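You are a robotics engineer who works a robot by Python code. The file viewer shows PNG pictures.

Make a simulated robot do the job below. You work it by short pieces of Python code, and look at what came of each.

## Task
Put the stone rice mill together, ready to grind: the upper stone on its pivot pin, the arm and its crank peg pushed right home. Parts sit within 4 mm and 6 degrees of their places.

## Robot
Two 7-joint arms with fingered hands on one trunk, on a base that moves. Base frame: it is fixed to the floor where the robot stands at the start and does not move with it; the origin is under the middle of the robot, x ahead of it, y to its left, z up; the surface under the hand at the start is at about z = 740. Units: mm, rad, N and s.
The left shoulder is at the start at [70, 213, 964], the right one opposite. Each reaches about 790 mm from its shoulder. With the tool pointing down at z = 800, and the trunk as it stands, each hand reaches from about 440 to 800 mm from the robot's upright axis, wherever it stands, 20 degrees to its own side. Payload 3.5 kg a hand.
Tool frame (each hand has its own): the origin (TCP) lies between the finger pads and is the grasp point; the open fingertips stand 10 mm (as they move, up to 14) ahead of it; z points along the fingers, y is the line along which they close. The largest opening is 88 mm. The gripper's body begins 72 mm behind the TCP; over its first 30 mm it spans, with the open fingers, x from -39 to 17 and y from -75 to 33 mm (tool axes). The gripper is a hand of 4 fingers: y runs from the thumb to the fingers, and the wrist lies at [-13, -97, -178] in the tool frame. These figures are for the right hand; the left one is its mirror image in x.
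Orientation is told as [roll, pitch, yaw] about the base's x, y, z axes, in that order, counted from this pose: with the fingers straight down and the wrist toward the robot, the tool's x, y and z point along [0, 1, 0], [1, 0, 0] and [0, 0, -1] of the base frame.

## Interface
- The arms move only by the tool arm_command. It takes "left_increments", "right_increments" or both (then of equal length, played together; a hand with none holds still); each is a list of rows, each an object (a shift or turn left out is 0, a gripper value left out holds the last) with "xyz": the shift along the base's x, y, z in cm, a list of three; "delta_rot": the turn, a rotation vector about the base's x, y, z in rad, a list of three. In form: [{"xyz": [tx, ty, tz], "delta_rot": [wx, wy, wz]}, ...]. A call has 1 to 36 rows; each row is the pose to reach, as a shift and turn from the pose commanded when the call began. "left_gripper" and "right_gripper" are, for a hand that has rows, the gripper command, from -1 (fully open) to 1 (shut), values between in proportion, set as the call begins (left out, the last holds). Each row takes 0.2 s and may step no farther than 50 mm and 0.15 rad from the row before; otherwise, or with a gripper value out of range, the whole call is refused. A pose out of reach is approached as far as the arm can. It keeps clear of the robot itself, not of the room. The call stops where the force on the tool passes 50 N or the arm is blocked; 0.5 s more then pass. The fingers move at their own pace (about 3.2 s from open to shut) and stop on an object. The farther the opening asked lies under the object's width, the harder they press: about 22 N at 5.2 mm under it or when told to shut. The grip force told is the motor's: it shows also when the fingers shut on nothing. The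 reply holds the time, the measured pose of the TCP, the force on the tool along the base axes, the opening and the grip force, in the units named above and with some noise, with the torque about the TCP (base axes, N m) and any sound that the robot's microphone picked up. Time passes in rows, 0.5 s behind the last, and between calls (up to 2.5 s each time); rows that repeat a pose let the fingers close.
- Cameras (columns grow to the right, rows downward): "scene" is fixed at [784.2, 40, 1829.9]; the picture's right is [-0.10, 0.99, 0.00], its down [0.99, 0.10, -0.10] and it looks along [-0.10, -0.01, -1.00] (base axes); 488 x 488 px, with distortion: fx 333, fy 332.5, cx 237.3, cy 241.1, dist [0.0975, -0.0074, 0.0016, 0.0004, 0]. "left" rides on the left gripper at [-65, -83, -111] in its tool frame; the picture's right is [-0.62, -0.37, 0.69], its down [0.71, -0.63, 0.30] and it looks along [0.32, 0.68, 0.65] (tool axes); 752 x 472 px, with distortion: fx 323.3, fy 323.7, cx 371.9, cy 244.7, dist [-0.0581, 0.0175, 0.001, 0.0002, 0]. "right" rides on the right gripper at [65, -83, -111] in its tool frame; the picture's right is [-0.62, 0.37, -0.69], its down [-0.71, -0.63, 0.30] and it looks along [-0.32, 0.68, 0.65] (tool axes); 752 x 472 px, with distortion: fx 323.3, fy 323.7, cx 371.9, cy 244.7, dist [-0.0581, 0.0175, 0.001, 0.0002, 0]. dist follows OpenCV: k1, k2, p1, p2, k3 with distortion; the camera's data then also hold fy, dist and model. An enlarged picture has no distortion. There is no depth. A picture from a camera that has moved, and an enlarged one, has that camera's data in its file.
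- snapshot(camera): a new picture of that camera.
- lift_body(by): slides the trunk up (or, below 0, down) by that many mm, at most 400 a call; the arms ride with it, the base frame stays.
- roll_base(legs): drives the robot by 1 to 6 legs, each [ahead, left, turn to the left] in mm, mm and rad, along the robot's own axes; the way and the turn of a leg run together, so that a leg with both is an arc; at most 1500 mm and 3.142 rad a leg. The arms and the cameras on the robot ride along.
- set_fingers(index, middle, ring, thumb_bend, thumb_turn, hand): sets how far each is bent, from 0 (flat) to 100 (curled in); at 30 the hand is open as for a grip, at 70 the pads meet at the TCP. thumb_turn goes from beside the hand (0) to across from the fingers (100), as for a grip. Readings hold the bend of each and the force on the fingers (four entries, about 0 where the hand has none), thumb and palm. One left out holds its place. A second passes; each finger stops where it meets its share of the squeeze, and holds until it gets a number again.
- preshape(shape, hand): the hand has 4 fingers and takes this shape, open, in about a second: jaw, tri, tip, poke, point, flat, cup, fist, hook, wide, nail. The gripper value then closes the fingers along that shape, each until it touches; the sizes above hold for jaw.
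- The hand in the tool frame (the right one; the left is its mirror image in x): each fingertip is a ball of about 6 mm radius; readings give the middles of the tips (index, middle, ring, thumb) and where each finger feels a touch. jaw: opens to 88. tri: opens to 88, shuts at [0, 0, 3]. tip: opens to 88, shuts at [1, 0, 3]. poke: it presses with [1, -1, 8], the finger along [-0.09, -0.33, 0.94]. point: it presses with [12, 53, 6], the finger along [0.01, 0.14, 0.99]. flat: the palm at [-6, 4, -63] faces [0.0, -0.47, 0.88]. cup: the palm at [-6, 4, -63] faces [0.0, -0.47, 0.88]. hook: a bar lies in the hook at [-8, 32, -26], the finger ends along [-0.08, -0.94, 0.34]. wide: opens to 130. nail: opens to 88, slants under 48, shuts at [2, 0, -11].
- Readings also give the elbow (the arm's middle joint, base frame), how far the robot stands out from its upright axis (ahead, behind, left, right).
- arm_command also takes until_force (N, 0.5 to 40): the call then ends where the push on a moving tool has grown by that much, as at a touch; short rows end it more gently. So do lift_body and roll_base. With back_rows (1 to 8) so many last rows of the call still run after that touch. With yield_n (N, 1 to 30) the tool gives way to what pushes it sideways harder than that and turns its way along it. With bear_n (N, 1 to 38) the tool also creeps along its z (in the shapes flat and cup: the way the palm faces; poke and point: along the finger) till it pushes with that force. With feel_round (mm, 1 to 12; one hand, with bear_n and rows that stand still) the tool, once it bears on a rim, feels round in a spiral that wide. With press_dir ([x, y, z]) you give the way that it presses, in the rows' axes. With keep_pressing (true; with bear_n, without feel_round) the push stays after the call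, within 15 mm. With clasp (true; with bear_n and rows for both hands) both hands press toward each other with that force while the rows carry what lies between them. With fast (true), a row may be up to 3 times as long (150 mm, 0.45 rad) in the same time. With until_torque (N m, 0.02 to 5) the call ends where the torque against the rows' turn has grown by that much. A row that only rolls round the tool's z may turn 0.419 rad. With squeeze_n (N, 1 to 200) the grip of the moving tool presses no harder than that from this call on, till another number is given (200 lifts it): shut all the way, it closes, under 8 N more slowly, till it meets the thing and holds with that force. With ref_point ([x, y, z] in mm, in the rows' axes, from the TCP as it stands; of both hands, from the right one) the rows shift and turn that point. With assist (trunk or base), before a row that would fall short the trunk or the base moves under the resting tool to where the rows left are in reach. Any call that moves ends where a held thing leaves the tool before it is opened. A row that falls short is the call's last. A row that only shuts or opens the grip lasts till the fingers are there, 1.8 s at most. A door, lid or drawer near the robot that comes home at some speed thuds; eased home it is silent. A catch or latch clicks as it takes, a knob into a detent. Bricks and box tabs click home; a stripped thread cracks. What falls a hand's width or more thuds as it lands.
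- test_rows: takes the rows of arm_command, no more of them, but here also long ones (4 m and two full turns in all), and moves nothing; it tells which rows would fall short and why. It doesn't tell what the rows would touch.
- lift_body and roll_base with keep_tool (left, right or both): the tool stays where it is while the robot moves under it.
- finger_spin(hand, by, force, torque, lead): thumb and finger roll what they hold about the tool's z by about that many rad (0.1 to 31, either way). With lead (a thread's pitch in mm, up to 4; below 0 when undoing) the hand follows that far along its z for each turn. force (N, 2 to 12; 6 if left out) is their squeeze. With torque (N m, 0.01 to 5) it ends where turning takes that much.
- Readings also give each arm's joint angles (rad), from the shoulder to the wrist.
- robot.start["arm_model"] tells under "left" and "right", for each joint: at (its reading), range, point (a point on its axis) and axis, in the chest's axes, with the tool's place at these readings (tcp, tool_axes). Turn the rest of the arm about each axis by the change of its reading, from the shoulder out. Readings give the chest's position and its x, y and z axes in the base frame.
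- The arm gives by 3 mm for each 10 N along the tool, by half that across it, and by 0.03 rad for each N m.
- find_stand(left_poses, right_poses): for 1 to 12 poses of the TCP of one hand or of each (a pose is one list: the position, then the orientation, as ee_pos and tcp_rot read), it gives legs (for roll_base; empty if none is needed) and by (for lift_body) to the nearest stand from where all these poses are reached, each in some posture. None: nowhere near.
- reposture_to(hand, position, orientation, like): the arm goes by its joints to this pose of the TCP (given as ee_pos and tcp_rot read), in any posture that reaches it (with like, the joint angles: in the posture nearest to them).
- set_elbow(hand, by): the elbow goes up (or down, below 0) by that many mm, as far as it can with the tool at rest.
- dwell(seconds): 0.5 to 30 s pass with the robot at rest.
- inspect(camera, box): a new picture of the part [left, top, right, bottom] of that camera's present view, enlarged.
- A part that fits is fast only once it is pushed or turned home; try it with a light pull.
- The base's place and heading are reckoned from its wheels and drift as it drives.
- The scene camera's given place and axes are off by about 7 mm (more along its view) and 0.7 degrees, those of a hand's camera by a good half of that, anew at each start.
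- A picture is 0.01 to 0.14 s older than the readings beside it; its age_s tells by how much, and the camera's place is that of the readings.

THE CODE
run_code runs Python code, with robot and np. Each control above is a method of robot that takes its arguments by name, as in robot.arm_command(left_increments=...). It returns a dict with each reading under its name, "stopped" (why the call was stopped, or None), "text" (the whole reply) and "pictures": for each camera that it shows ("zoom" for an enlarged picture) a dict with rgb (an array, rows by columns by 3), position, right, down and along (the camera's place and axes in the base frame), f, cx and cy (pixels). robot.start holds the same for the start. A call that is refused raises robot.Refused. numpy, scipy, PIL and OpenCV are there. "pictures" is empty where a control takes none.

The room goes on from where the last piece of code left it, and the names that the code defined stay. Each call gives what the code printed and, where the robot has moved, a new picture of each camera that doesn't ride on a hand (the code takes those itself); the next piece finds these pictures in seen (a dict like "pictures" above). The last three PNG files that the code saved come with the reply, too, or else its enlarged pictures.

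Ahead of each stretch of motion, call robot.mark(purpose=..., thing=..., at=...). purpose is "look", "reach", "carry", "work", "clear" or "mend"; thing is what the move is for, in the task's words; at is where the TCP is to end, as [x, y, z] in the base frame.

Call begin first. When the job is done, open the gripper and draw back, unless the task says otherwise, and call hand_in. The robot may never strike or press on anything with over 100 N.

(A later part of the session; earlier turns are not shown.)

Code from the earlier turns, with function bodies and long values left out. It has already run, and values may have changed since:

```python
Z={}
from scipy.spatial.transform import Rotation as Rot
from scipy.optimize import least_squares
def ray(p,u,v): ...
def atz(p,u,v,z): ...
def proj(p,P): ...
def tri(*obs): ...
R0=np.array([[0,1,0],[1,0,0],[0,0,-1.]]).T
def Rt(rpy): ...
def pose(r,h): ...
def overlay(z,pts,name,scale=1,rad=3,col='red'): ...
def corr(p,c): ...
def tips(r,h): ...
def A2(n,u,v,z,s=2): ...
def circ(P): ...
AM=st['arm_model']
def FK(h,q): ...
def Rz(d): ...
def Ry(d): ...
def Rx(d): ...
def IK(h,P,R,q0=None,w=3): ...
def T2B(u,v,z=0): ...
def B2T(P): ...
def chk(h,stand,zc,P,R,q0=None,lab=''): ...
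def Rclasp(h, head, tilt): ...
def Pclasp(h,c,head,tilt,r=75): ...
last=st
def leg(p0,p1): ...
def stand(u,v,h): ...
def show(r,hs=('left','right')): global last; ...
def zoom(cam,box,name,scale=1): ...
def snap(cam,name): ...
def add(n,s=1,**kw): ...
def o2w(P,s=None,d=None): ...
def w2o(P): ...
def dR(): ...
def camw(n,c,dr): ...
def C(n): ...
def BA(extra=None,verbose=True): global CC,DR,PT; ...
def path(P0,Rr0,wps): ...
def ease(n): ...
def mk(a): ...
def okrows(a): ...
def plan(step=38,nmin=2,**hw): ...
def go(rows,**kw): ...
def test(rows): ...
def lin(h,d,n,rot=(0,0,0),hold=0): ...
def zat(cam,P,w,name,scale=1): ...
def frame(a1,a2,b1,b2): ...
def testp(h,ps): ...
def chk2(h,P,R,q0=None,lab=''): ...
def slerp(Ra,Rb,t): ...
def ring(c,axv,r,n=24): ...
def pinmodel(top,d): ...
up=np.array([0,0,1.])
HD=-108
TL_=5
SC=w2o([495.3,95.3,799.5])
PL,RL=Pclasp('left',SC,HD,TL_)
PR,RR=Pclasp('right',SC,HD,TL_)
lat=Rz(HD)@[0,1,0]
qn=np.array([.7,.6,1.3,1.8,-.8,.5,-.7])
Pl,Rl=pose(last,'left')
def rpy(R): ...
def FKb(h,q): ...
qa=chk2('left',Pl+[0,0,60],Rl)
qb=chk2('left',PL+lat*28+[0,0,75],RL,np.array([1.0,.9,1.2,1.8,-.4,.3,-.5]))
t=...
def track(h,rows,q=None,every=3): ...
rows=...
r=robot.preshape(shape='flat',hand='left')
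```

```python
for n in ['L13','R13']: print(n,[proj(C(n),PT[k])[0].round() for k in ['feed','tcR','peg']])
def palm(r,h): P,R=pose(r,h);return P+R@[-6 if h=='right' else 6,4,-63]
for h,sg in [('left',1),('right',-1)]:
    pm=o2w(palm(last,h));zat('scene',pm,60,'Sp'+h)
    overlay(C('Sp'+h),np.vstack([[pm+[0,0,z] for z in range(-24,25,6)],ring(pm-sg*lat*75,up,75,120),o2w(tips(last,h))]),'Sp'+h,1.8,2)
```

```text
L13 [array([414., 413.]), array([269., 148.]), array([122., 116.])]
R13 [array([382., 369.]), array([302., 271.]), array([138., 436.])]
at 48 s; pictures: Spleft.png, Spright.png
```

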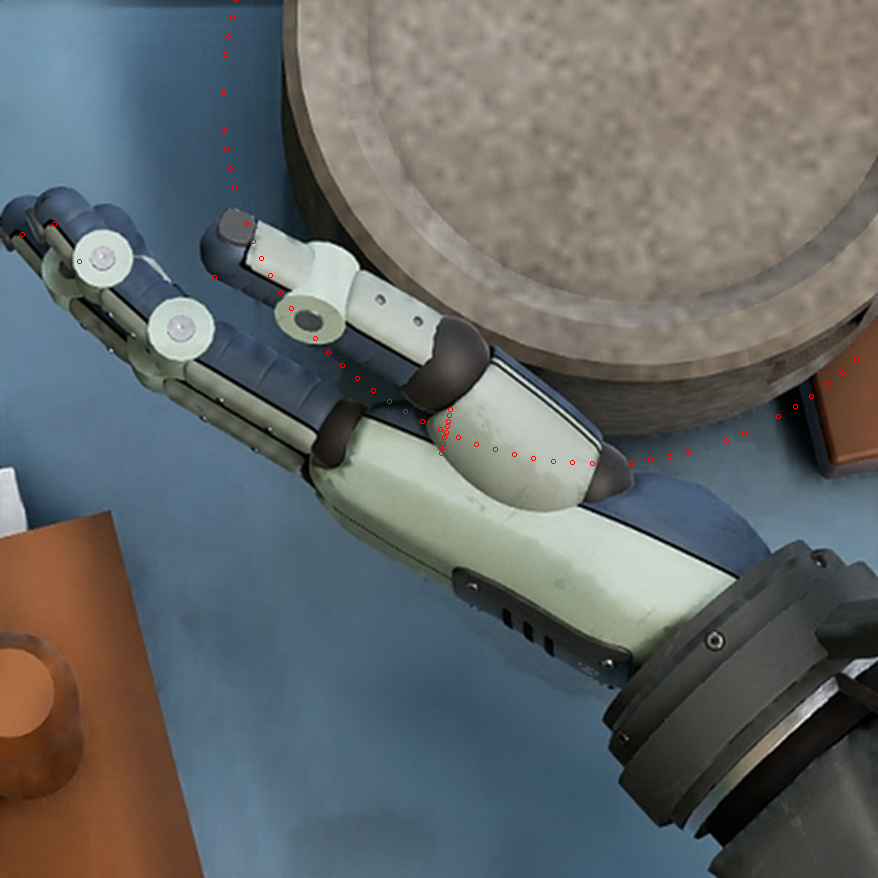

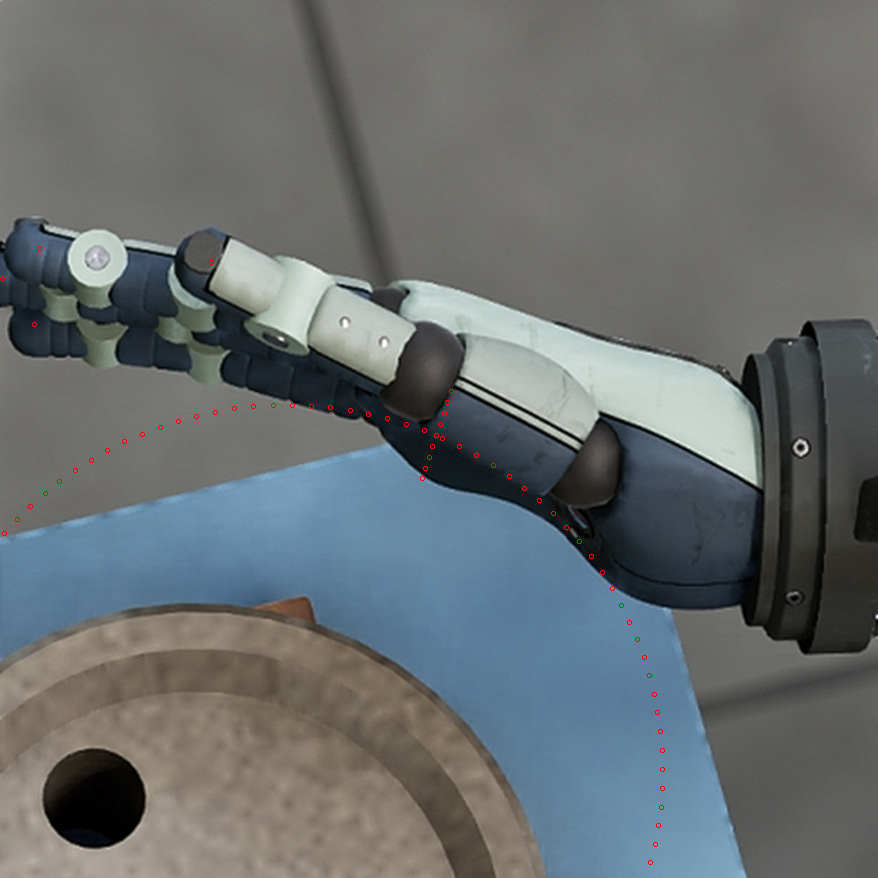

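```python
rows=plan(left=[(PL+lat*22+[0,0,20],RL),(PL+lat*11,RL)],right=[(PR-lat*22+[0,0,20],RR),(PR-lat*11,RR)],step=16);test(rows)
go(rows)
print(palm(last,'left'),palm(last,'right'),last['left_elbow'],last['right_elbow'])
def both(d=(0,0,0),n=0,hold=0,rot=(0,0,0)): return {**lin('left',d,n,rot,hold),**lin('right',d,n,rot,hold)}
if max(np.abs(last['left_wrist_force']).max(),np.abs(last['right_wrist_force']).max())<3:
    r=go(both(hold=8),bear_n=6,clasp=True,ref_point=(SC-last['right_ee_pos']).tolist())
    print(r['text'])
    print(palm(last,'left'),palm(last,'right'),np.linalg.norm(palm(last,'left')-palm(last,'right')))
snap('left','L14');snap('right','R14')
zat('scene',[495,110,822],100,'S14',2);
```

```text
6 every row is in reach
left fingertips at the last pose, as now bent (base frame): [[546.0, -12.0, 808.0], [544.0, -20.0, 788.0], [543.0, -8.0, 771.0], [560.0, 22.0, 840.0]]
right fingertips at the last pose, as now bent (base frame): [[389.0, 36.0, 807.0], [386.0, 29.0, 788.0], [389.0, 38.0, 770.0], [398.0, 70.0, 835.0]]
t 49.6 stopped: None base [581.8, 571.2, -1.791] chest [584.2, 563.3, 1102.8]
  left [514.9, 62.0, 804.7] [-1.536, 0.083, -1.394] F [0.4, -0.2, -0.1] T [-0.01, 0.01, -0.03] w 0.0 g 0.1 ff [0.0, 0.1, 0.0, 0.0, 0.1, 0.0] q [1.161, 0.565, 0.738, 1.703, -1.199, 0.483, -0.436]
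  right [459.9, 78.1, 802.2] [1.529, 0.077, -2.375] F [-0.5, 0.7, -0.5] T [0.01, 0.0, 0.03] w 0.0 g 0.1 ff [0.0, 0.0, 0.1, 0.1, 0.1, 0.0] q [0.885, 0.501, 1.072, 1.723, -1.265, 0.599, -0.782]
   left joints allow a turn about the tool's z of [3.316, -4.712]
   right joints allow a turn about the tool's z of [4.189, -3.491]
  > chest axes: [[-0.2154, -0.9765, -0.0029], [0.9765, -0.2154, -0.0003], [-0.0004, -0.0029, 1.0]]
[577.732  69.497 800.577] [413.376 121.031 798.54 ] [864.3, 197.6, 977.7] [203.3, 373.9, 922.5]
t 51.6 stopped: None base [581.8, 571.2, -1.791] chest [584.4, 563.3, 1102.8]
  left [509.5, 63.6, 803.4] [-1.537, 0.084, -1.394] F [6.8, -1.0, -0.3] T [0.06, 0.09, -0.18] w 0.0 g 0.1 ff [0.0, 0.0, 0.0, 0.1, 6.2, 0.0] q [1.155, 0.552, 0.742, 1.7, -1.201, 0.492, -0.44]
  right [466.1, 77.2, 803.9] [1.529, 0.079, -2.373] F [-3.8, 2.7, 1.9] T [0.03, -0.04, 0.07] w 0.0 g 0.1 ff [0.1, 0.0, 0.0, 0.1, 5.2, 0.1] q [0.885, 0.485, 1.075, 1.716, -1.267, 0.607, -0.785]
   left_mean force [4.27, -1.59, -0.02]
   left_touch [None, None, None, [-18.3, 2.6, -56.6]]
   right_mean force [-3.62, 1.78, 0.08]
   right_touch [None, None, None, [15.0, -5.1, -60.6]]
   left joints allow a turn about the tool's z of [1.396, -4.538]
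   right joints allow a turn about the tool's z of [4.189, -3.491]
  > chest axes: [[-0.2154, -0.9765, -0.0028], [0.9765, -0.2154, -0.0004], [-0.0002, -0.0028, 1.0]]
time_s: 51.6
left_ee_pos: [509.5, 63.6, 803.4]
left_tcp_rot: [-1.537, 0.084, -1.394]
left_wrist_force: [6.8, -1.0, -0.3]
left_mean force: [4.27, -1.59, -0.02]
left_torque: [0.06, 0.09, -0.18]
left_gripper_width: 0.0
left_grasp_force: 0.1
left_shape: flat
left_bend: [0.0, 0.0, 0.0, 32.0, 0.0]
left_finger forces: [0.0, 0.0, 0.0, 0.1, 6.2, 0.0]
left_fingertips: [[-10.7, 80.9, -21.3], [8.8, 89.0, -16.8], [28.0, 81.8, -20.8], [-34.5, 46.8, -39.6]]
left_touch: [-, -, -, [-18.3, 2.6, -56.6]]
left_joint angles: [1.155, 0.552, 0.742, 1.7, -1.201, 0.492, -0.44]
left_elbow: [861.2, 197.8, 977.7]
right_ee_pos: [466.1, 77.2, 803.9]
right_tcp_rot: [1.529, 0.079, -2.373]
right_wrist_force: [-3.8, 2.7, 1.9]
right_mean force: [-3.62, 1.78, 0.08]
right_torque: [0.03, -0.04, 0.07]
right_gripper_width: 0.0
right_grasp_force: 0.1
right_shape: flat
right_bend: [0.0, 0.0, 1.0, 32.0, 0.0]
right_finger forces: [0.1, 0.0, 0.0, 0.1, 5.2, 0.1]
right_fingertips: [[10.4, 80.8, -21.3], [-9.6, 88.3, -16.5], [-26.5, 82.4, -19.7], [35.7, 47.5, -39.2]]
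right_touch: [-, -, -, [15.0, -5.1, -60.6]]
right_joint angles: [0.885, 0.485, 1.075, 1.716, -1.267, 0.607, -0.785]
right_elbow: [201.8, 370.8, 918.9]
left joints allow a turn about the tool's z of: [1.396, -4.538]
right joints allow a turn about the tool's z of: [4.189, -3.491]
trunk travel left (down, up): [-666.0, 174.0]
robot x, y, heading: [581.8, 571.2, -1.791]
stands out: [591.0, 265.0, 429.0, 401.0]
chest position: [584.4, 563.3, 1102.8]
chest axes: [[-0.2154, -0.9765, -0.0028], [0.9765, -0.2154, -0.0004], [-0.0002, -0.0028, 1.0]]
[572.326  71.105 799.21 ] [419.495 120.043 800.232] 160.4781151938904
at 52 s; pictures: scene, L14.png, R14.png, S14.png
```

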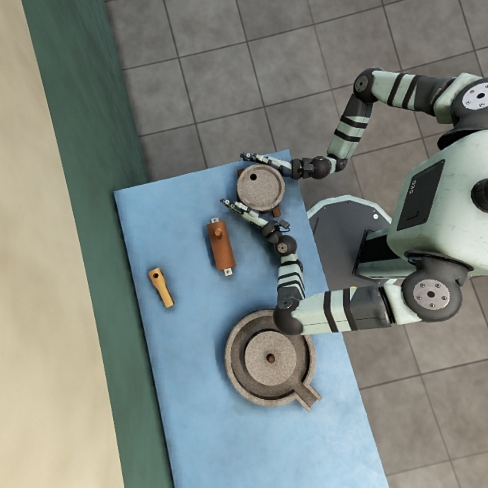

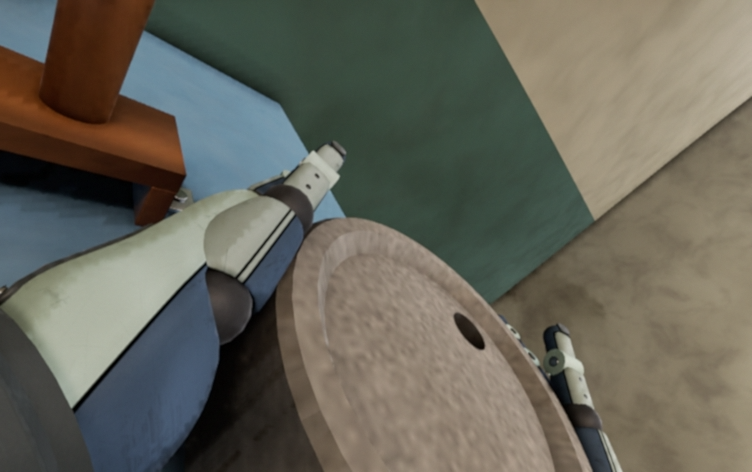

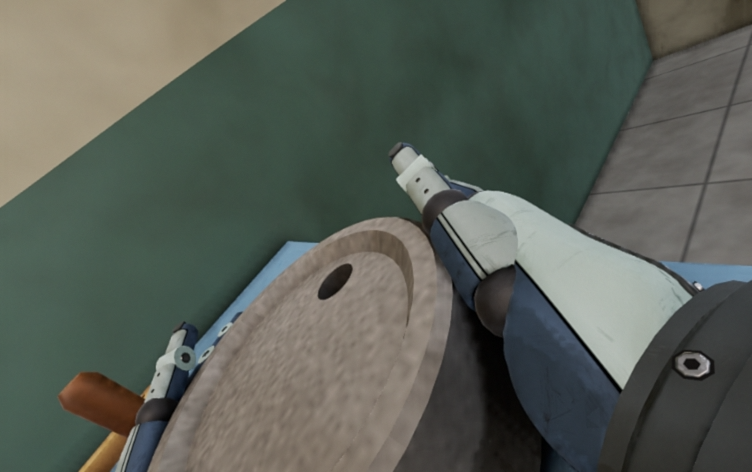

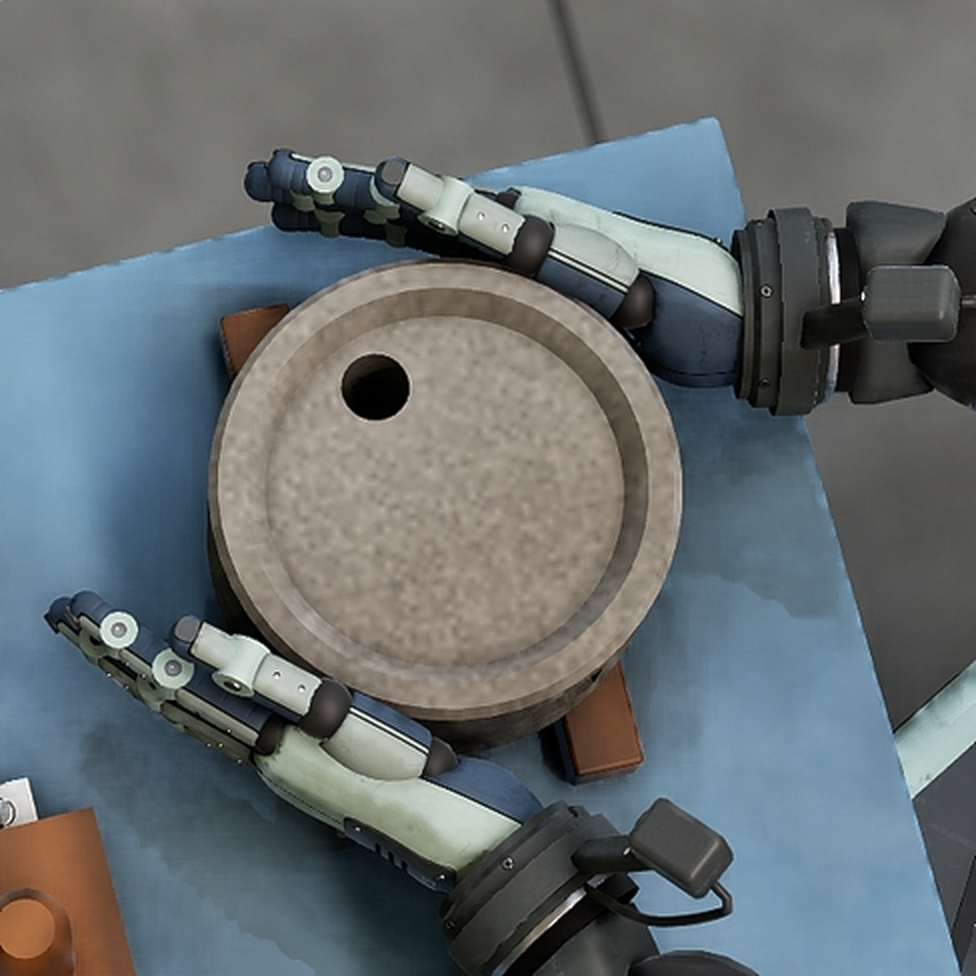

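```python
TL_=11;fw=Rz(HD)@[1,0,0]
SC=w2o([495.8,95.0,810])
PL,RL=Pclasp('left',SC-fw*3,HD,TL_);PR,RR=Pclasp('right',SC-fw*3,HD,TL_)
Pl,Rl=pose(last,'left');Pr,Rr=pose(last,'right')
rows=plan(left=[(Pl+lat*4+[0,0,2],Rl),(PL+lat*6,RL)],right=[(Pr-lat*4+[0,0,2],Rr),(PR-lat*6,RR)],step=14)
robot.mark(purpose='reach',thing='upper stone',at=PL.tolist())
go(rows)
r=go(both(hold=6),bear_n=8,clasp=True,ref_point=(SC-last['right_ee_pos']).tolist())
print(palm(last,'left'),palm(last,'right'),np.linalg.norm(palm(last,'left')-palm(last,'right')))
snap('left','L14');snap('right','R14')
zat('scene',[495,110,822],100,'S14',2);
```

```text
t 52.8 stopped: None base [581.8, 571.2, -1.791] chest [583.9, 563.4, 1102.8]
  left [509.9, 67.7, 811.4] [-1.475, 0.167, -1.384] F [0.0, 0.5, -0.6] T [-0.01, 0.0, 0.02] w 0.0 g 0.1 ff [0.1, 0.0, 0.0, 0.1, 0.0, 0.0] q [1.244, 0.595, 0.733, 1.829, -1.084, 0.578, -0.394]
  right [467.2, 78.3, 808.9] [1.486, 0.169, -2.383] F [-0.9, -0.3, 0.7] T [0.03, 0.06, 0.05] w 0.0 g 0.0 ff [0.1, 0.1, 0.0, 0.0, 1.3, 0.0] q [0.925, 0.52, 1.091, 1.82, -1.196, 0.712, -0.754]
   right_touch [None, None, None, [8.6, -1.6, -60.9]]
   left joints allow a turn about the tool's z of [3.142, -4.363]
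   right joints allow a turn about the tool's z of [4.189, -3.491]
  > chest axes: [[-0.2155, -0.9765, -0.0028], [0.9765, -0.2155, 0.0001], [-0.0007, -0.0028, 1.0]]
t 54.5 stopped: None base [581.9, 571.2, -1.791] chest [583.6, 564.5, 1102.4]
  left [504.0, 69.4, 812.8] [-1.474, 0.166, -1.385] F [7.1, -1.6, 2.0] T [0.05, -0.06, -0.2] w 0.0 g 0.0 ff [0.0, 0.0, 0.1, 0.1, 5.1, 2.5] q [1.243, 0.578, 0.738, 1.824, -1.079, 0.592, -0.394]
  right [476.0, 78.6, 810.9] [1.486, 0.169, -2.381] F [-7.7, 3.8, 2.9] T [0.08, -0.03, 0.21] w 0.0 g 0.0 ff [0.0, 0.0, 0.1, 0.0, 8.1, 0.1] q [0.927, 0.501, 1.093, 1.813, -1.196, 0.724, -0.757]
   left_mean force [3.86, -0.94, 1.47]
   left_touch [None, None, None, [-3.7, -9.0, -67.9]]
   right_mean force [-4.82, 2.44, 1.02]
   right_touch [None, None, None, [6.4, -7.3, -67.8]]
   left joints allow a turn about the tool's z of [3.142, -4.363]
   right joints allow a turn about the tool's z of [4.189, -3.491]
  > chest axes: [[-0.2154, -0.9765, -0.0022], [0.9765, -0.2154, 0.0], [-0.0005, -0.0021, 1.0]]
[566.928  77.195 812.254] [429.599 121.799 809.594] 144.41642199675965
at 55 s; pictures: scene, L14.png, R14.png, S14.png
```

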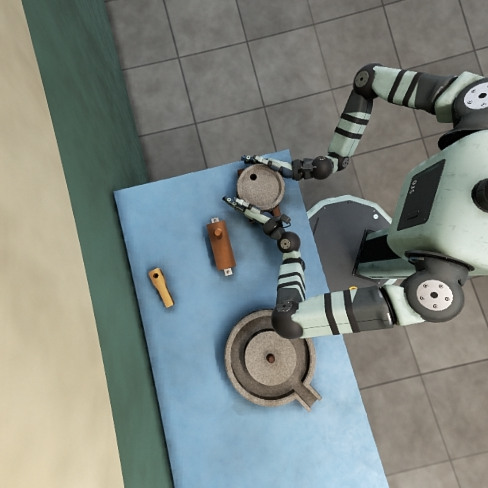

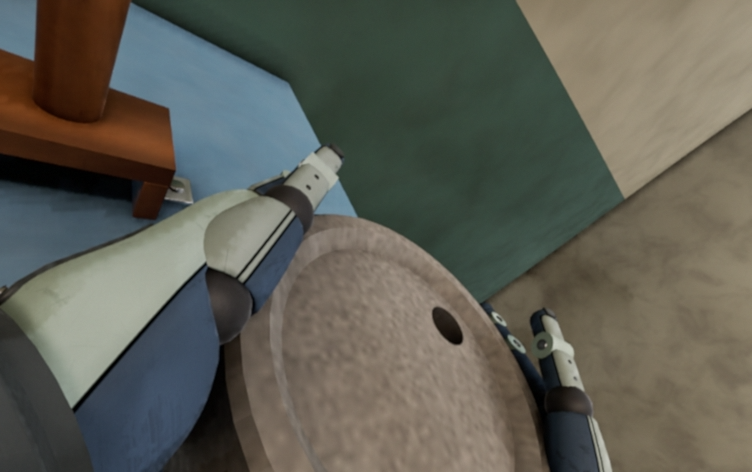

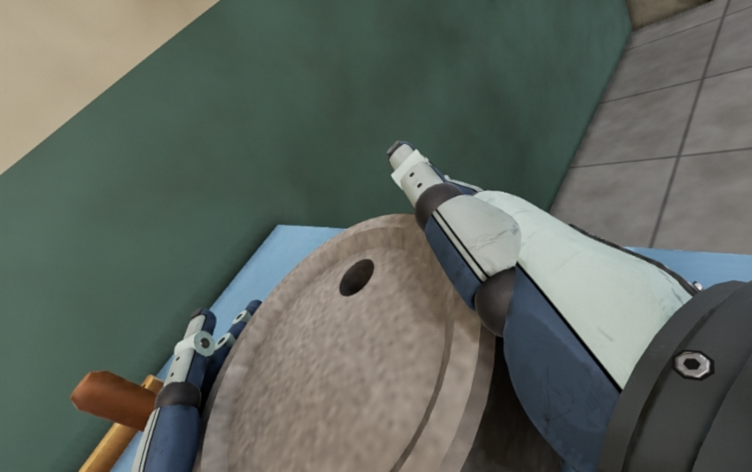

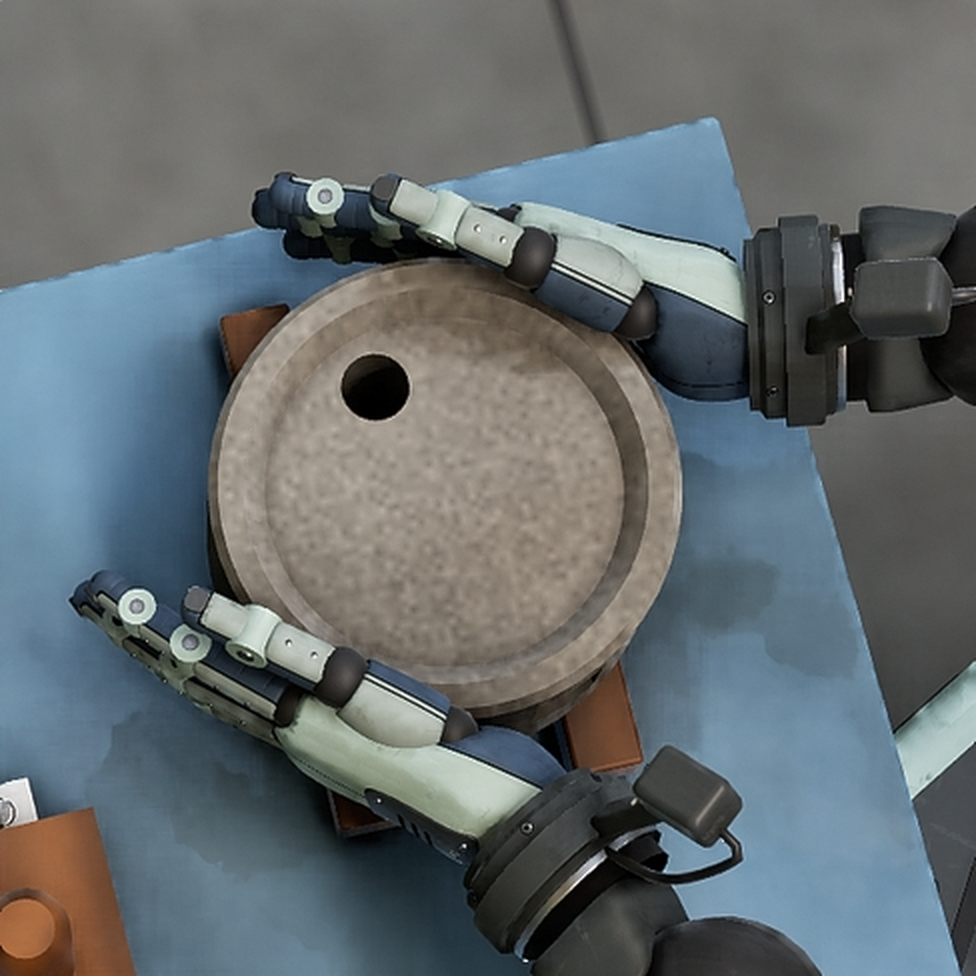

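```python
rows={**lin('left',[0,0,2.5],2,hold=4),**lin('right',[0,0,5],2,hold=4)}
r=go(rows,bear_n=4,clasp=True)
def rep():
    pl,pr=palm(last,'left'),palm(last,'right');print('palms',pl,pr,np.linalg.norm(pl-pr))
    for h in ['left','right']:
        P,R=pose(last,h);F=np.array(last.get(h+'_mean force',last[h+'_wrist_force']));print(h,'F tool',R.T@F,'T tool',R.T@np.array(last[h+'_torque']),last[h+'_bend'])
rep()
```

```text
t 56.2 stopped: None base [581.8, 571.2, -1.791] chest [583.8, 563.5, 1102.1]
  left [503.6, 69.0, 813.4] [-1.475, 0.166, -1.383] F [3.6, -0.6, 0.7] T [0.03, -0.01, -0.05] w 0.0 g 0.0 ff [0.0, 0.1, 0.1, 0.0, 1.9, 3.3] q [1.243, 0.579, 0.74, 1.831, -1.084, 0.595, -0.4]
  right [476.1, 77.8, 814.7] [1.484, 0.168, -2.384] F [-3.7, 1.5, 0.0] T [-0.01, 0.01, 0.08] w 0.0 g 0.0 ff [0.0, 0.0, 0.0, 0.0, 0.6, 3.6] q [0.932, 0.501, 1.096, 1.827, -1.199, 0.737, -0.771]
   left_mean force [3.26, -0.8, -0.16]
   left_touch [None, None, None, [-3.0, -9.5, -68.4]]
   right_mean force [-2.69, 1.05, 0.17]
   right_touch [None, None, None, [2.0, -9.3, -68.8]]
   left joints allow a turn about the tool's z of [3.142, -4.363]
   right joints allow a turn about the tool's z of [4.014, -3.491]
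  > chest axes: [[-0.2154, -0.9765, -0.0028], [0.9765, -0.2154, -0.0002], [-0.0004, -0.0028, 1.0]]
palms [566.511  76.931 812.792] [429.811 121.124 813.522] 143.6672753063935
left F tool [ 0.22   1.402 -3.046] T tool [ 0.049  0.023 -0.023] [0.0, 0.0, 0.0, 32.0, 0.0]
right F tool [ 0.146  1.187 -2.634] T tool [ 0.077 -0.013 -0.021] [0.0, 0.0, 1.0, 70.0, 0.0]
at 56 s; pictures: scene
```

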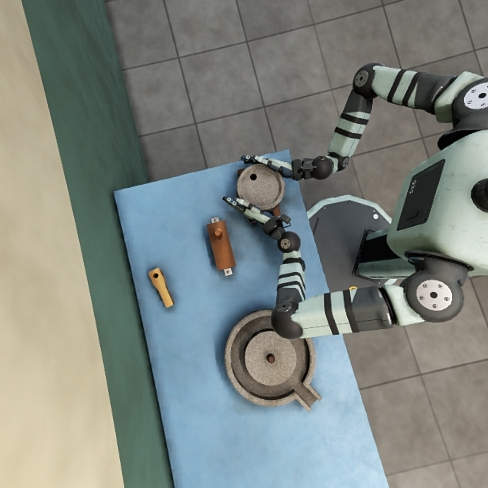

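```python
def mid(): return (palm(last,'left')+palm(last,'right'))/2
def clasp(rows,n=36,ref=None,**kw):
    ref=mid() if ref is None else ref
    r=go(rows,bear_n=n,clasp=True,ref_point=(ref-last['right_ee_pos']).tolist(),**kw);rep();return r
clasp(both(hold=3),16,squeeze_n=7)
for h in ['left','right']:
    r=robot.set_fingers(index=32,middle=32,ring=32,hand=h);show(r,[h]);print(r[h+'_shape'],r[h+'_bend'])
robot.mark(purpose='carry',thing='upper stone',at=[1030,165,866])
clasp(both(hold=6),36)
zat('scene',[495,110,822],100,'S15',2);
```

```text
t 57.3 stopped: None base [581.8, 571.2, -1.791] chest [583.8, 563.8, 1102.1]
  left [502.7, 69.3, 813.9] [-1.474, 0.166, -1.381] F [13.9, -3.5, 1.0] T [0.05, 0.03, -0.29] w 0.0 g 0.1 ff [0.1, 0.0, 0.0, 0.0, 2.9, 12.1] q [1.244, 0.576, 0.74, 1.831, -1.082, 0.6, -0.401]
  right [477.9, 76.2, 815.0] [1.477, 0.168, -2.385] F [-15.3, 6.7, 1.7] T [0.09, 0.11, 0.34] w 0.0 g 0.2 ff [0.0, 0.1, 0.1, 0.0, 1.7, 14.7] q [0.935, 0.496, 1.096, 1.826, -1.197, 0.744, -0.771]
   left_mean force [12.21, -2.68, 0.63]
   left_touch [None, None, None, [-2.5, -10.9, -70.5]]
   right_mean force [-12.64, 3.87, 1.04]
   right_touch [None, None, None, [1.7, -8.9, -71.0]]
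   left joints allow a turn about the tool's z of [3.142, -4.363]
   right joints allow a turn about the tool's z of [4.189, -3.491]
  > chest axes: [[-0.2154, -0.9765, -0.0025], [0.9765, -0.2154, -0.0002], [-0.0004, -0.0025, 1.0]]
palms [565.596  77.346 813.354] [431.599 119.521 814.259] 140.4804691016524
left F tool [ -0.32    4.763 -11.57 ] T tool [ 0.293  0.028 -0.027] [0.0, 0.0, 0.0, 70.0, 0.0]
right F tool [  1.033   6.269 -11.639] T tool [ 0.309 -0.196 -0.047] [0.0, 0.0, 1.0, 71.0, 0.0]
t 58.6 stopped: None base [581.8, 571.2, -1.791] chest [583.7, 564.0, 1102.1]
  left [502.6, 69.3, 814.1] [-1.472, 0.167, -1.382] F [14.0, -3.0, 1.8] T [0.09, -0.03, -0.29] w 31.4 g 8.6 ff [0.0, 0.1, 0.0, 0.0, 3.6, 13.7] q [1.246, 0.576, 0.74, 1.831, -1.08, 0.602, -0.4]
   left_mean force [14.74, -3.69, 0.94]
   left_touch [None, None, None, [-1.6, -9.1, -70.0]]
   right_mean force [-15.05, 5.45, 0.97]
   right_touch [None, None, None, [2.0, -9.6, -71.6]]
  > chest axes: [[-0.2154, -0.9765, -0.0024], [0.9765, -0.2154, -0.0001], [-0.0004, -0.0023, 1.0]]
fingers [10.0, 11.0, 13.0, 33.0, 5.0]
t 59.9 stopped: None base [581.8, 571.2, -1.791] chest [583.7, 563.9, 1102.1]
  right [477.9, 76.0, 815.1] [1.476, 0.168, -2.387] F [-14.6, 5.0, 1.5] T [0.12, 0.15, 0.29] w 30.0 g 8.7 ff [0.0, 0.0, 0.0, 0.0, 1.9, 15.7] q [0.935, 0.496, 1.096, 1.826, -1.197, 0.747, -0.773]
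   left_mean force [14.31, -3.59, 1.05]
   left_touch [None, None, [24.8, 35.2, -44.8], [-2.5, -9.0, -70.9]]
   right_mean force [-14.63, 5.9, 1.2]
   right_touch [None, None, None, [1.5, -9.4, -71.2]]
  > chest axes: [[-0.2154, -0.9765, -0.0024], [0.9765, -0.2154, -0.0001], [-0.0005, -0.0024, 1.0]]
fingers [12.0, 11.0, 15.0, 74.0, 6.0]
t 61.5 stopped: None base [581.8, 571.1, -1.791] chest [584.7, 562.1, 1102.9]
  left [488.0, 71.4, 813.7] [-1.471, 0.163, -1.379] F [27.6, -8.8, -0.7] T [0.02, 0.04, -0.52] w 30.7 g 15.8 ff [0.0, 0.0, 4.3, 0.1, 4.1, 23.4] q [1.236, 0.532, 0.757, 1.82, -1.084, 0.642, -0.415]
  right [463.4, 79.7, 814.8] [1.47, 0.165, -2.392] F [-21.1, 7.2, -0.8] T [0.05, 0.2, 0.31] w 30.0 g 12.6 ff [0.0, 0.1, 3.1, 0.1, 2.3, 20.1] q [0.946, 0.538, 1.079, 1.85, -1.199, 0.733, -0.766]
   left_mean force [26.82, -7.97, 0.65]
   left_touch [None, None, [25.2, 35.2, -44.1], [-2.2, -8.8, -70.1]]
   right_mean force [-21.03, 7.92, 1.51]
   right_touch [None, None, [-24.4, 51.9, -3.5], [2.1, -10.0, -70.8]]
   left joints allow a turn about the tool's z of [3.142, -4.363]
   right joints allow a turn about the tool's z of [4.014, -3.491]
  > chest axes: [[-0.2154, -0.9765, -0.0031], [0.9765, -0.2154, -0.0012], [0.0005, -0.0033, 1.0]]
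palms [550.886  79.54  813.353] [417.349 123.292 814.508] 140.5258580697526
left F tool [ -0.255  12.659 -24.959] T tool [0.519 0.049 0.025] [22.0, 21.0, 18.0, 33.0, 16.0]
right F tool [  1.09    9.613 -20.339] T tool [ 0.265 -0.221 -0.14 ] [23.0, 22.0, 25.0, 74.0, 20.0]
at 62 s; pictures: scene, S15.png
```

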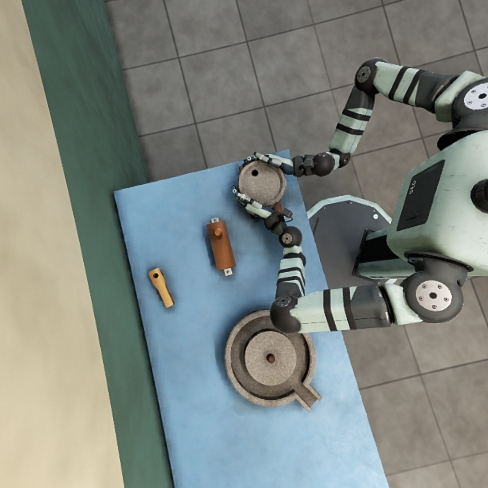

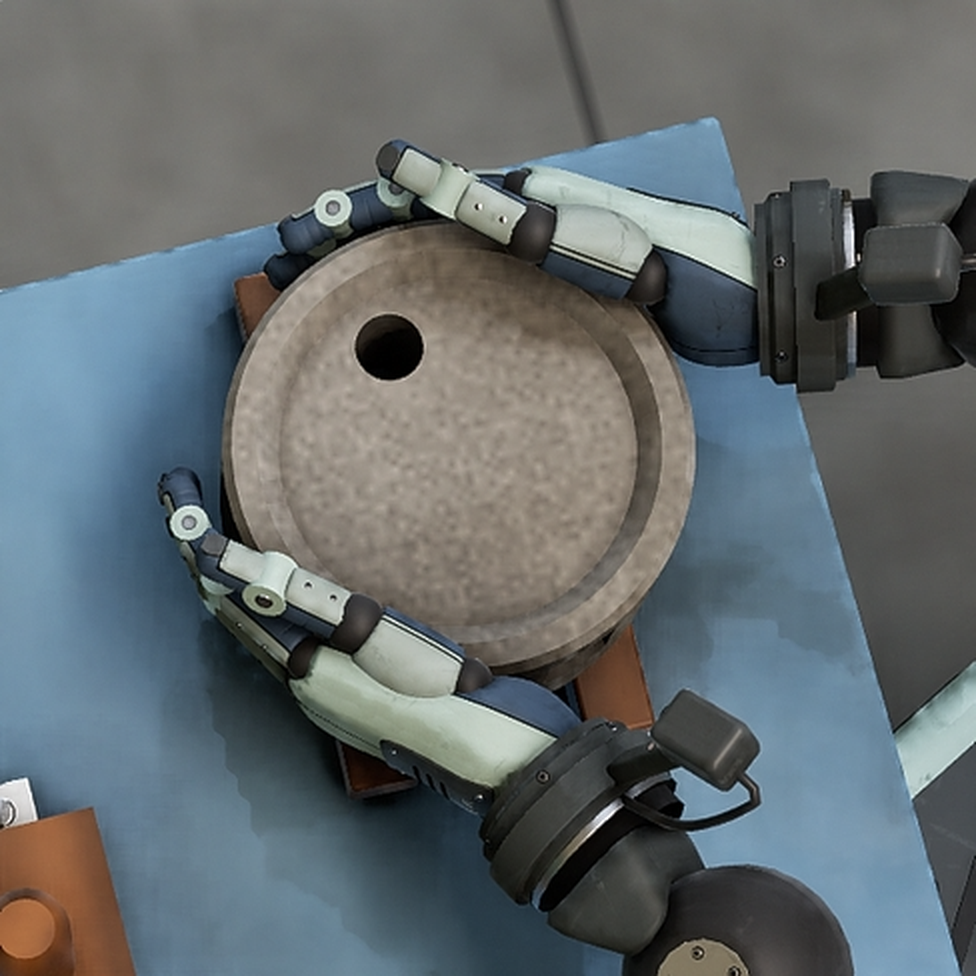

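```python
print(last['text'])
for d in [3,6,10,20]:
    print(d,robot.test_rows(**lin('left',-lat*d,1),**lin('right',lat*d,1))['text'].split('\nleft fing')[0])
print(robot.test_rows(**both([0,0,90],3))['text'])
snap('left','L15');snap('right','R15');
```

```text
time_s: 61.5
left_ee_pos: [488.0, 71.4, 813.7]
left_tcp_rot: [-1.471, 0.163, -1.379]
left_wrist_force: [27.6, -8.8, -0.7]
left_mean force: [26.82, -7.97, 0.65]
left_torque: [0.02, 0.04, -0.52]
left_gripper_width: 30.7
left_grasp_force: 15.8
left_shape: fingers
left_bend: [22.0, 21.0, 18.0, 33.0, 16.0]
left_finger forces: [0.0, 0.0, 4.3, 0.1, 4.1, 23.4]
left_fingertips: [[-5.8, 61.2, -4.4], [9.7, 62.0, 2.6], [24.0, 64.3, -3.5], [-34.3, 47.3, -38.5]]
left_touch: [-, -, [25.2, 35.2, -44.1], [-2.2, -8.8, -70.1]]
left_joint angles: [1.236, 0.532, 0.757, 1.82, -1.084, 0.642, -0.415]
left_elbow: [855.0, 187.5, 994.5]
right_ee_pos: [463.4, 79.7, 814.8]
right_tcp_rot: [1.47, 0.165, -2.392]
right_wrist_force: [-21.1, 7.2, -0.8]
right_mean force: [-21.03, 7.92, 1.51]
right_torque: [0.05, 0.2, 0.31]
right_gripper_width: 30.0
right_grasp_force: 12.6
right_shape: fingers
right_bend: [23.0, 22.0, 25.0, 74.0, 20.0]
right_finger forces: [0.0, 0.1, 3.1, 0.1, 2.3, 20.1]
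right_fingertips: [[5.4, 60.9, -5.0], [-9.4, 61.1, 4.2], [-23.7, 55.7, -2.6], [32.6, 48.1, -41.0]]
right_touch: [-, -, [-24.4, 51.9, -3.5], [2.1, -10.0, -70.8]]
right_joint angles: [0.946, 0.538, 1.079, 1.85, -1.199, 0.733, -0.766]
right_elbow: [190.8, 369.9, 934.6]
left joints allow a turn about the tool's z of: [3.142, -4.363]
right joints allow a turn about the tool's z of: [4.014, -3.491]
trunk travel left (down, up): [-666.0, 174.0]
robot x, y, heading: [581.8, 571.1, -1.791]
stands out: [570.0, 265.0, 422.0, 412.0]
chest position: [584.7, 562.1, 1102.9]
chest axes: [[-0.2154, -0.9765, -0.0031], [0.9765, -0.2154, -0.0012], [0.0005, -0.0033, 1.0]]
3 every row is in reach
6 every row is in reach
10 every row is in reach
20 every row is in reach
every row is in reach
left fingertips at the last pose, as now bent (base frame): [[488.0, 19.0, 901.0], [482.0, 18.0, 885.0], [490.0, 21.0, 871.0], [518.0, 33.0, 934.0]]
right fingertips at the last pose, as now bent (base frame): [[425.0, 40.0, 901.0], [433.0, 36.0, 885.0], [432.0, 47.0, 872.0], [409.0, 69.0, 932.0]]
at 62 s; pictures: scene, L15.png, R15.png
```

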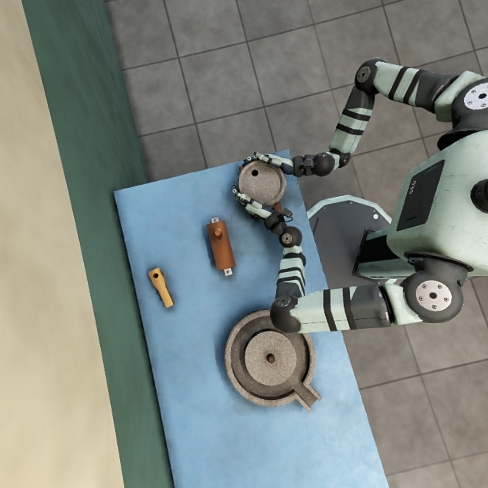

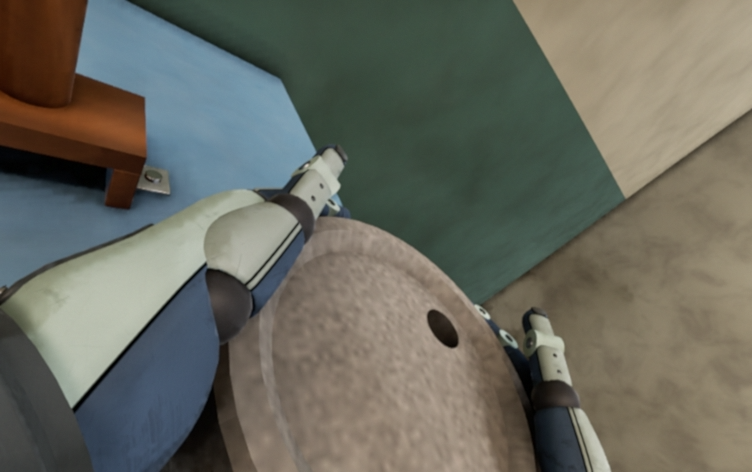

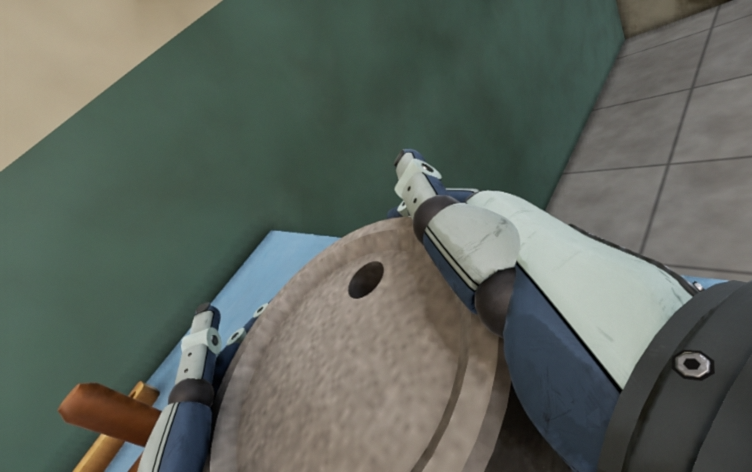

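```python
go(both([0,0,12],3,hold=2));rep()
snap('left','L16');snap('right','R16')
zat('scene',[485,110,832],100,'S16',2);
```

```text
t 63.0 stopped: None base [581.8, 571.2, -1.791] chest [583.0, 561.1, 1102.5]
  left [486.3, 74.5, 820.7] [-1.478, 0.164, -1.379] F [23.2, -8.8, -11.2] T [-0.06, 0.57, -0.42] w 31.5 g 13.1 ff [0.0, 0.0, 7.1, 0.1, 0.0, 18.7] q [1.243, 0.538, 0.757, 1.852, -1.103, 0.651, -0.442]
  right [461.2, 81.5, 820.5] [1.484, 0.17, -2.385] F [-23.5, 8.2, -12.5] T [-0.42, -0.39, 0.45] w 30.8 g 13.1 ff [0.3, 0.2, 3.0, 0.1, 0.1, 23.4] q [0.953, 0.546, 1.075, 1.88, -1.22, 0.73, -0.782]
   left_mean force [23.56, -8.1, -12.29]
   left_touch [None, None, [26.7, 35.5, -45.3], None]
   right_mean force [-23.5, 7.77, -12.23]
   right_touch [None, None, [-25.1, 51.6, -2.7], None]
   left joints allow a turn about the tool's z of [2.967, -4.189]
   right joints allow a turn about the tool's z of [4.014, -3.491]
  > chest axes: [[-0.2154, -0.9765, -0.0058], [0.9765, -0.2154, -0.0001], [-0.0012, -0.0057, 1.0]]
palms [549.173  82.711 819.912] [414.956 124.872 819.315] 140.68351905540104
left F tool [ 12.05   14.282 -20.556] T tool [ 0.51  -0.495 -0.003] [27.0, 21.0, 14.0, 33.0, 16.0]
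right F tool [-11.915  13.655 -20.827] T tool [ 0.538  0.489 -0.052] [27.0, 26.0, 25.0, 74.0, 20.0]
at 63 s; pictures: scene, L16.png, R16.png, S16.png
```

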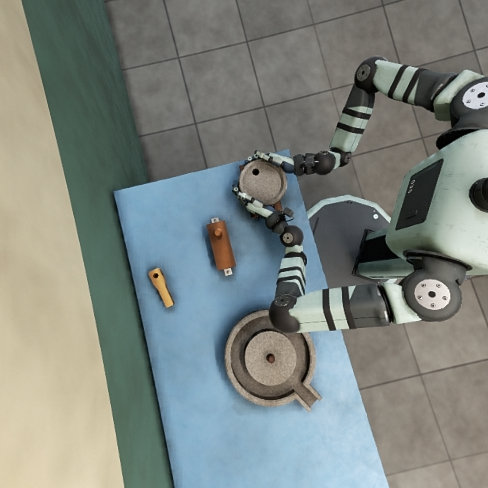

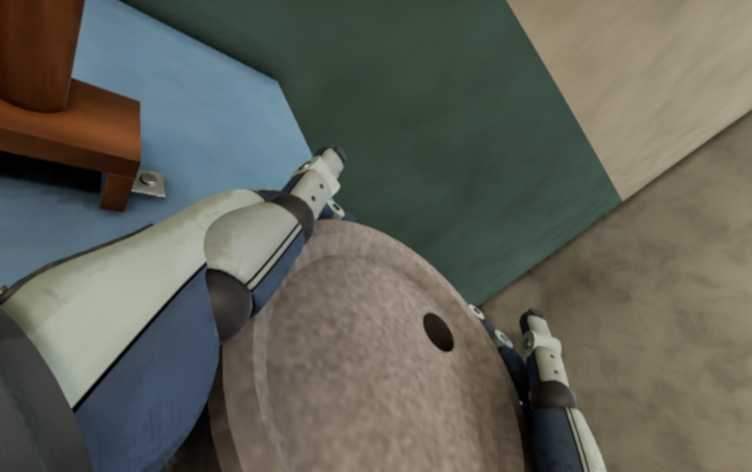

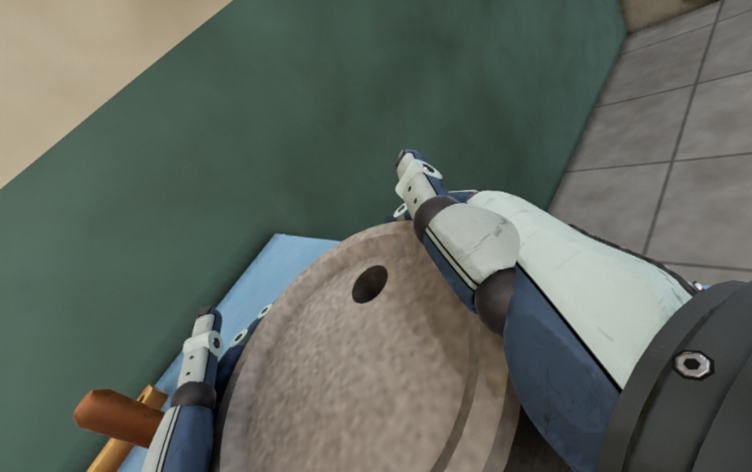

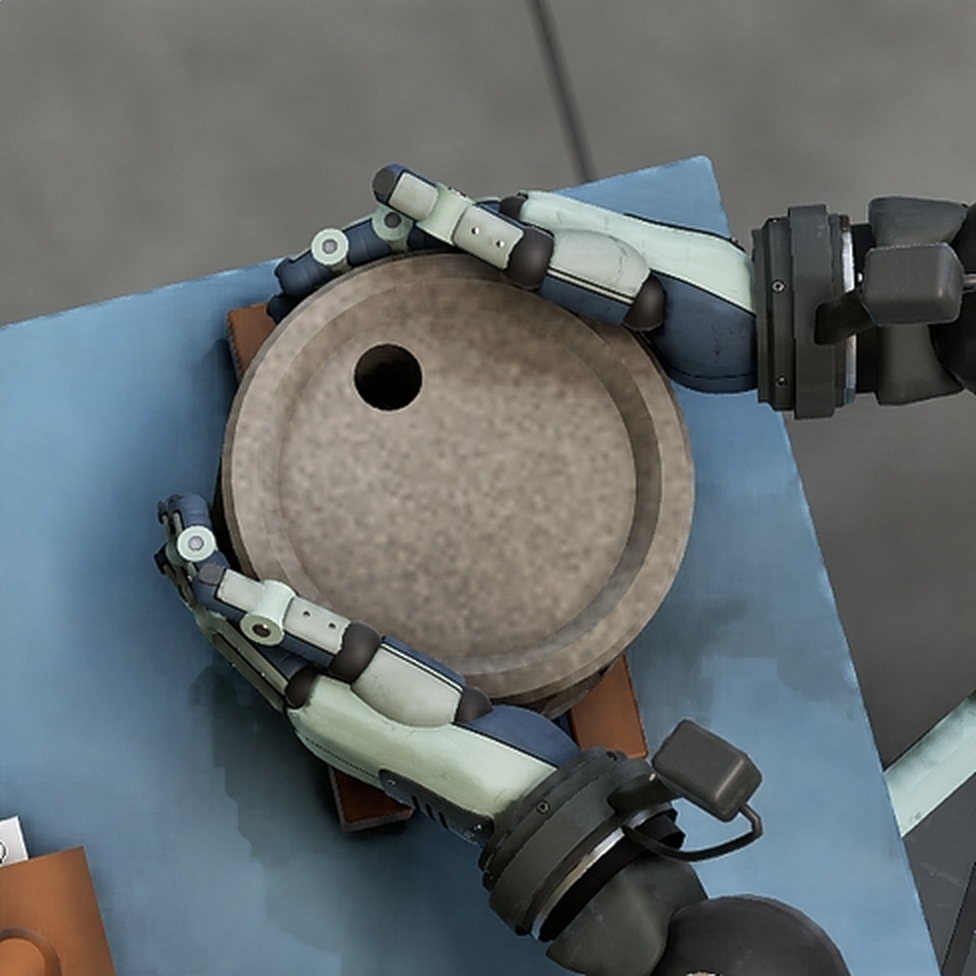

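```python
from scipy import ndimage as ndi
def dark(n,u,v,w=30,th=None):
    g=Z[n]['rgb'].astype(float).mean(2);u=int(u);v=int(v)
    y0,x0=max(v-w,0),max(u-w,0);s=g[y0:v+w,x0:u+w]
    t=th or (np.percentile(s,70)*.62)
    lab,_=ndi.label(s<t);m=ndi.binary_fill_holes(lab==lab[v-y0,u-x0]);yy,xx=np.nonzero(m);return xx.mean()+x0,yy.mean()+y0,m.sum()
for a_,b_,c_ in [(('L15',443,328),('R15',366,280),('S15',194,173)),(('L16',438,332),('R16',369,284),('S16',194,188))]:
    ds=[dark(*x) for x in (a_,b_,c_)];print(np.round(ds,1))
    print(tri(*[(C(x[0]),d[0],d[1]) for x,d in zip((a_,b_),ds)]),atz(C(c_[0]),*ds[2][:2],815))
```

```text
[[442.5 328.5 755. ]
 [365.6 279.5 869. ]
 [194.2 173.2 887. ]]
(array([453.785,  75.6  , 818.497]), [1.3, 1.3]) [450.425  72.981 815.   ]
[[438.1 332.1 787. ]
 [369.5 283.9 944. ]
 [193.6 188.2 892. ]]
(array([450.742,  76.74 , 822.271]), [0.2, 0.2]) [447.252  75.367 815.   ]
at 63 s; pictures: none, as the robot has not moved
```

```python
go({**lin('left',-lat*3+[0,0,8],2,hold=2),**lin('right',lat*3+[0,0,8],2,hold=2)});rep()
def feedchk(i,pl=(438,332),pr=(369,284)):
    snap('left','L%d'%i);snap('right','R%d'%i)
    a_=dark('L%d'%i,*pl);b_=dark('R%d'%i,*pr);print(np.round(a_,1),np.round(b_,1),tri((C('L%d'%i),*a_[:2]),(C('R%d'%i),*b_[:2])))
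feedchk(17)
```

```text
t 64.3 stopped: None base [581.8, 571.2, -1.791] chest [583.1, 561.1, 1102.5]
  left [485.0, 73.1, 827.6] [-1.477, 0.167, -1.378] F [28.5, -9.1, -12.6] T [-0.08, 0.43, -0.43] w 33.3 g 14.9 ff [2.0, 0.0, 7.0, 0.1, 0.0, 20.3] q [1.264, 0.543, 0.761, 1.874, -1.093, 0.667, -0.442]
  right [462.1, 81.3, 828.8] [1.481, 0.171, -2.389] F [-29.0, 8.9, -11.7] T [-0.43, -0.28, 0.45] w 32.2 g 15.8 ff [0.9, 1.2, 3.3, 0.1, 0.1, 26.4] q [0.965, 0.552, 1.08, 1.906, -1.225, 0.747, -0.799]
   left_mean force [28.94, -9.18, -12.11]
   left_touch [[-6.9, 33.7, -39.3], None, [26.0, 34.8, -43.8], None]
   right_mean force [-28.95, 8.96, -12.35]
   right_touch [[6.9, 30.0, -45.2], [-10.3, 49.2, 4.3], [-25.7, 53.0, -2.5], None]
   left joints allow a turn about the tool's z of [3.665, -4.189]
   right joints allow a turn about the tool's z of [4.014, -3.491]
  > chest axes: [[-0.2154, -0.9765, -0.0058], [0.9765, -0.2154, -0.0001], [-0.0012, -0.0056, 1.0]]
palms [547.866  81.366 826.863] [416.007 124.836 827.798] 138.8430357154926
left F tool [ 11.976  16.365 -25.636] T tool [ 0.495 -0.36   0.043] [30.0, 21.0, 12.0, 33.0, 16.0]
right F tool [-11.938  16.889 -25.36 ] T tool [ 0.519  0.421 -0.137] [31.0, 28.0, 25.0, 74.0, 23.0]
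[435.4 336.2 898. ] [ 371.4  288.6 1011. ] (array([452.906,  77.543, 827.928]), [0.3, 0.3])
at 64 s; pictures: scene, L17.png, R17.png
```

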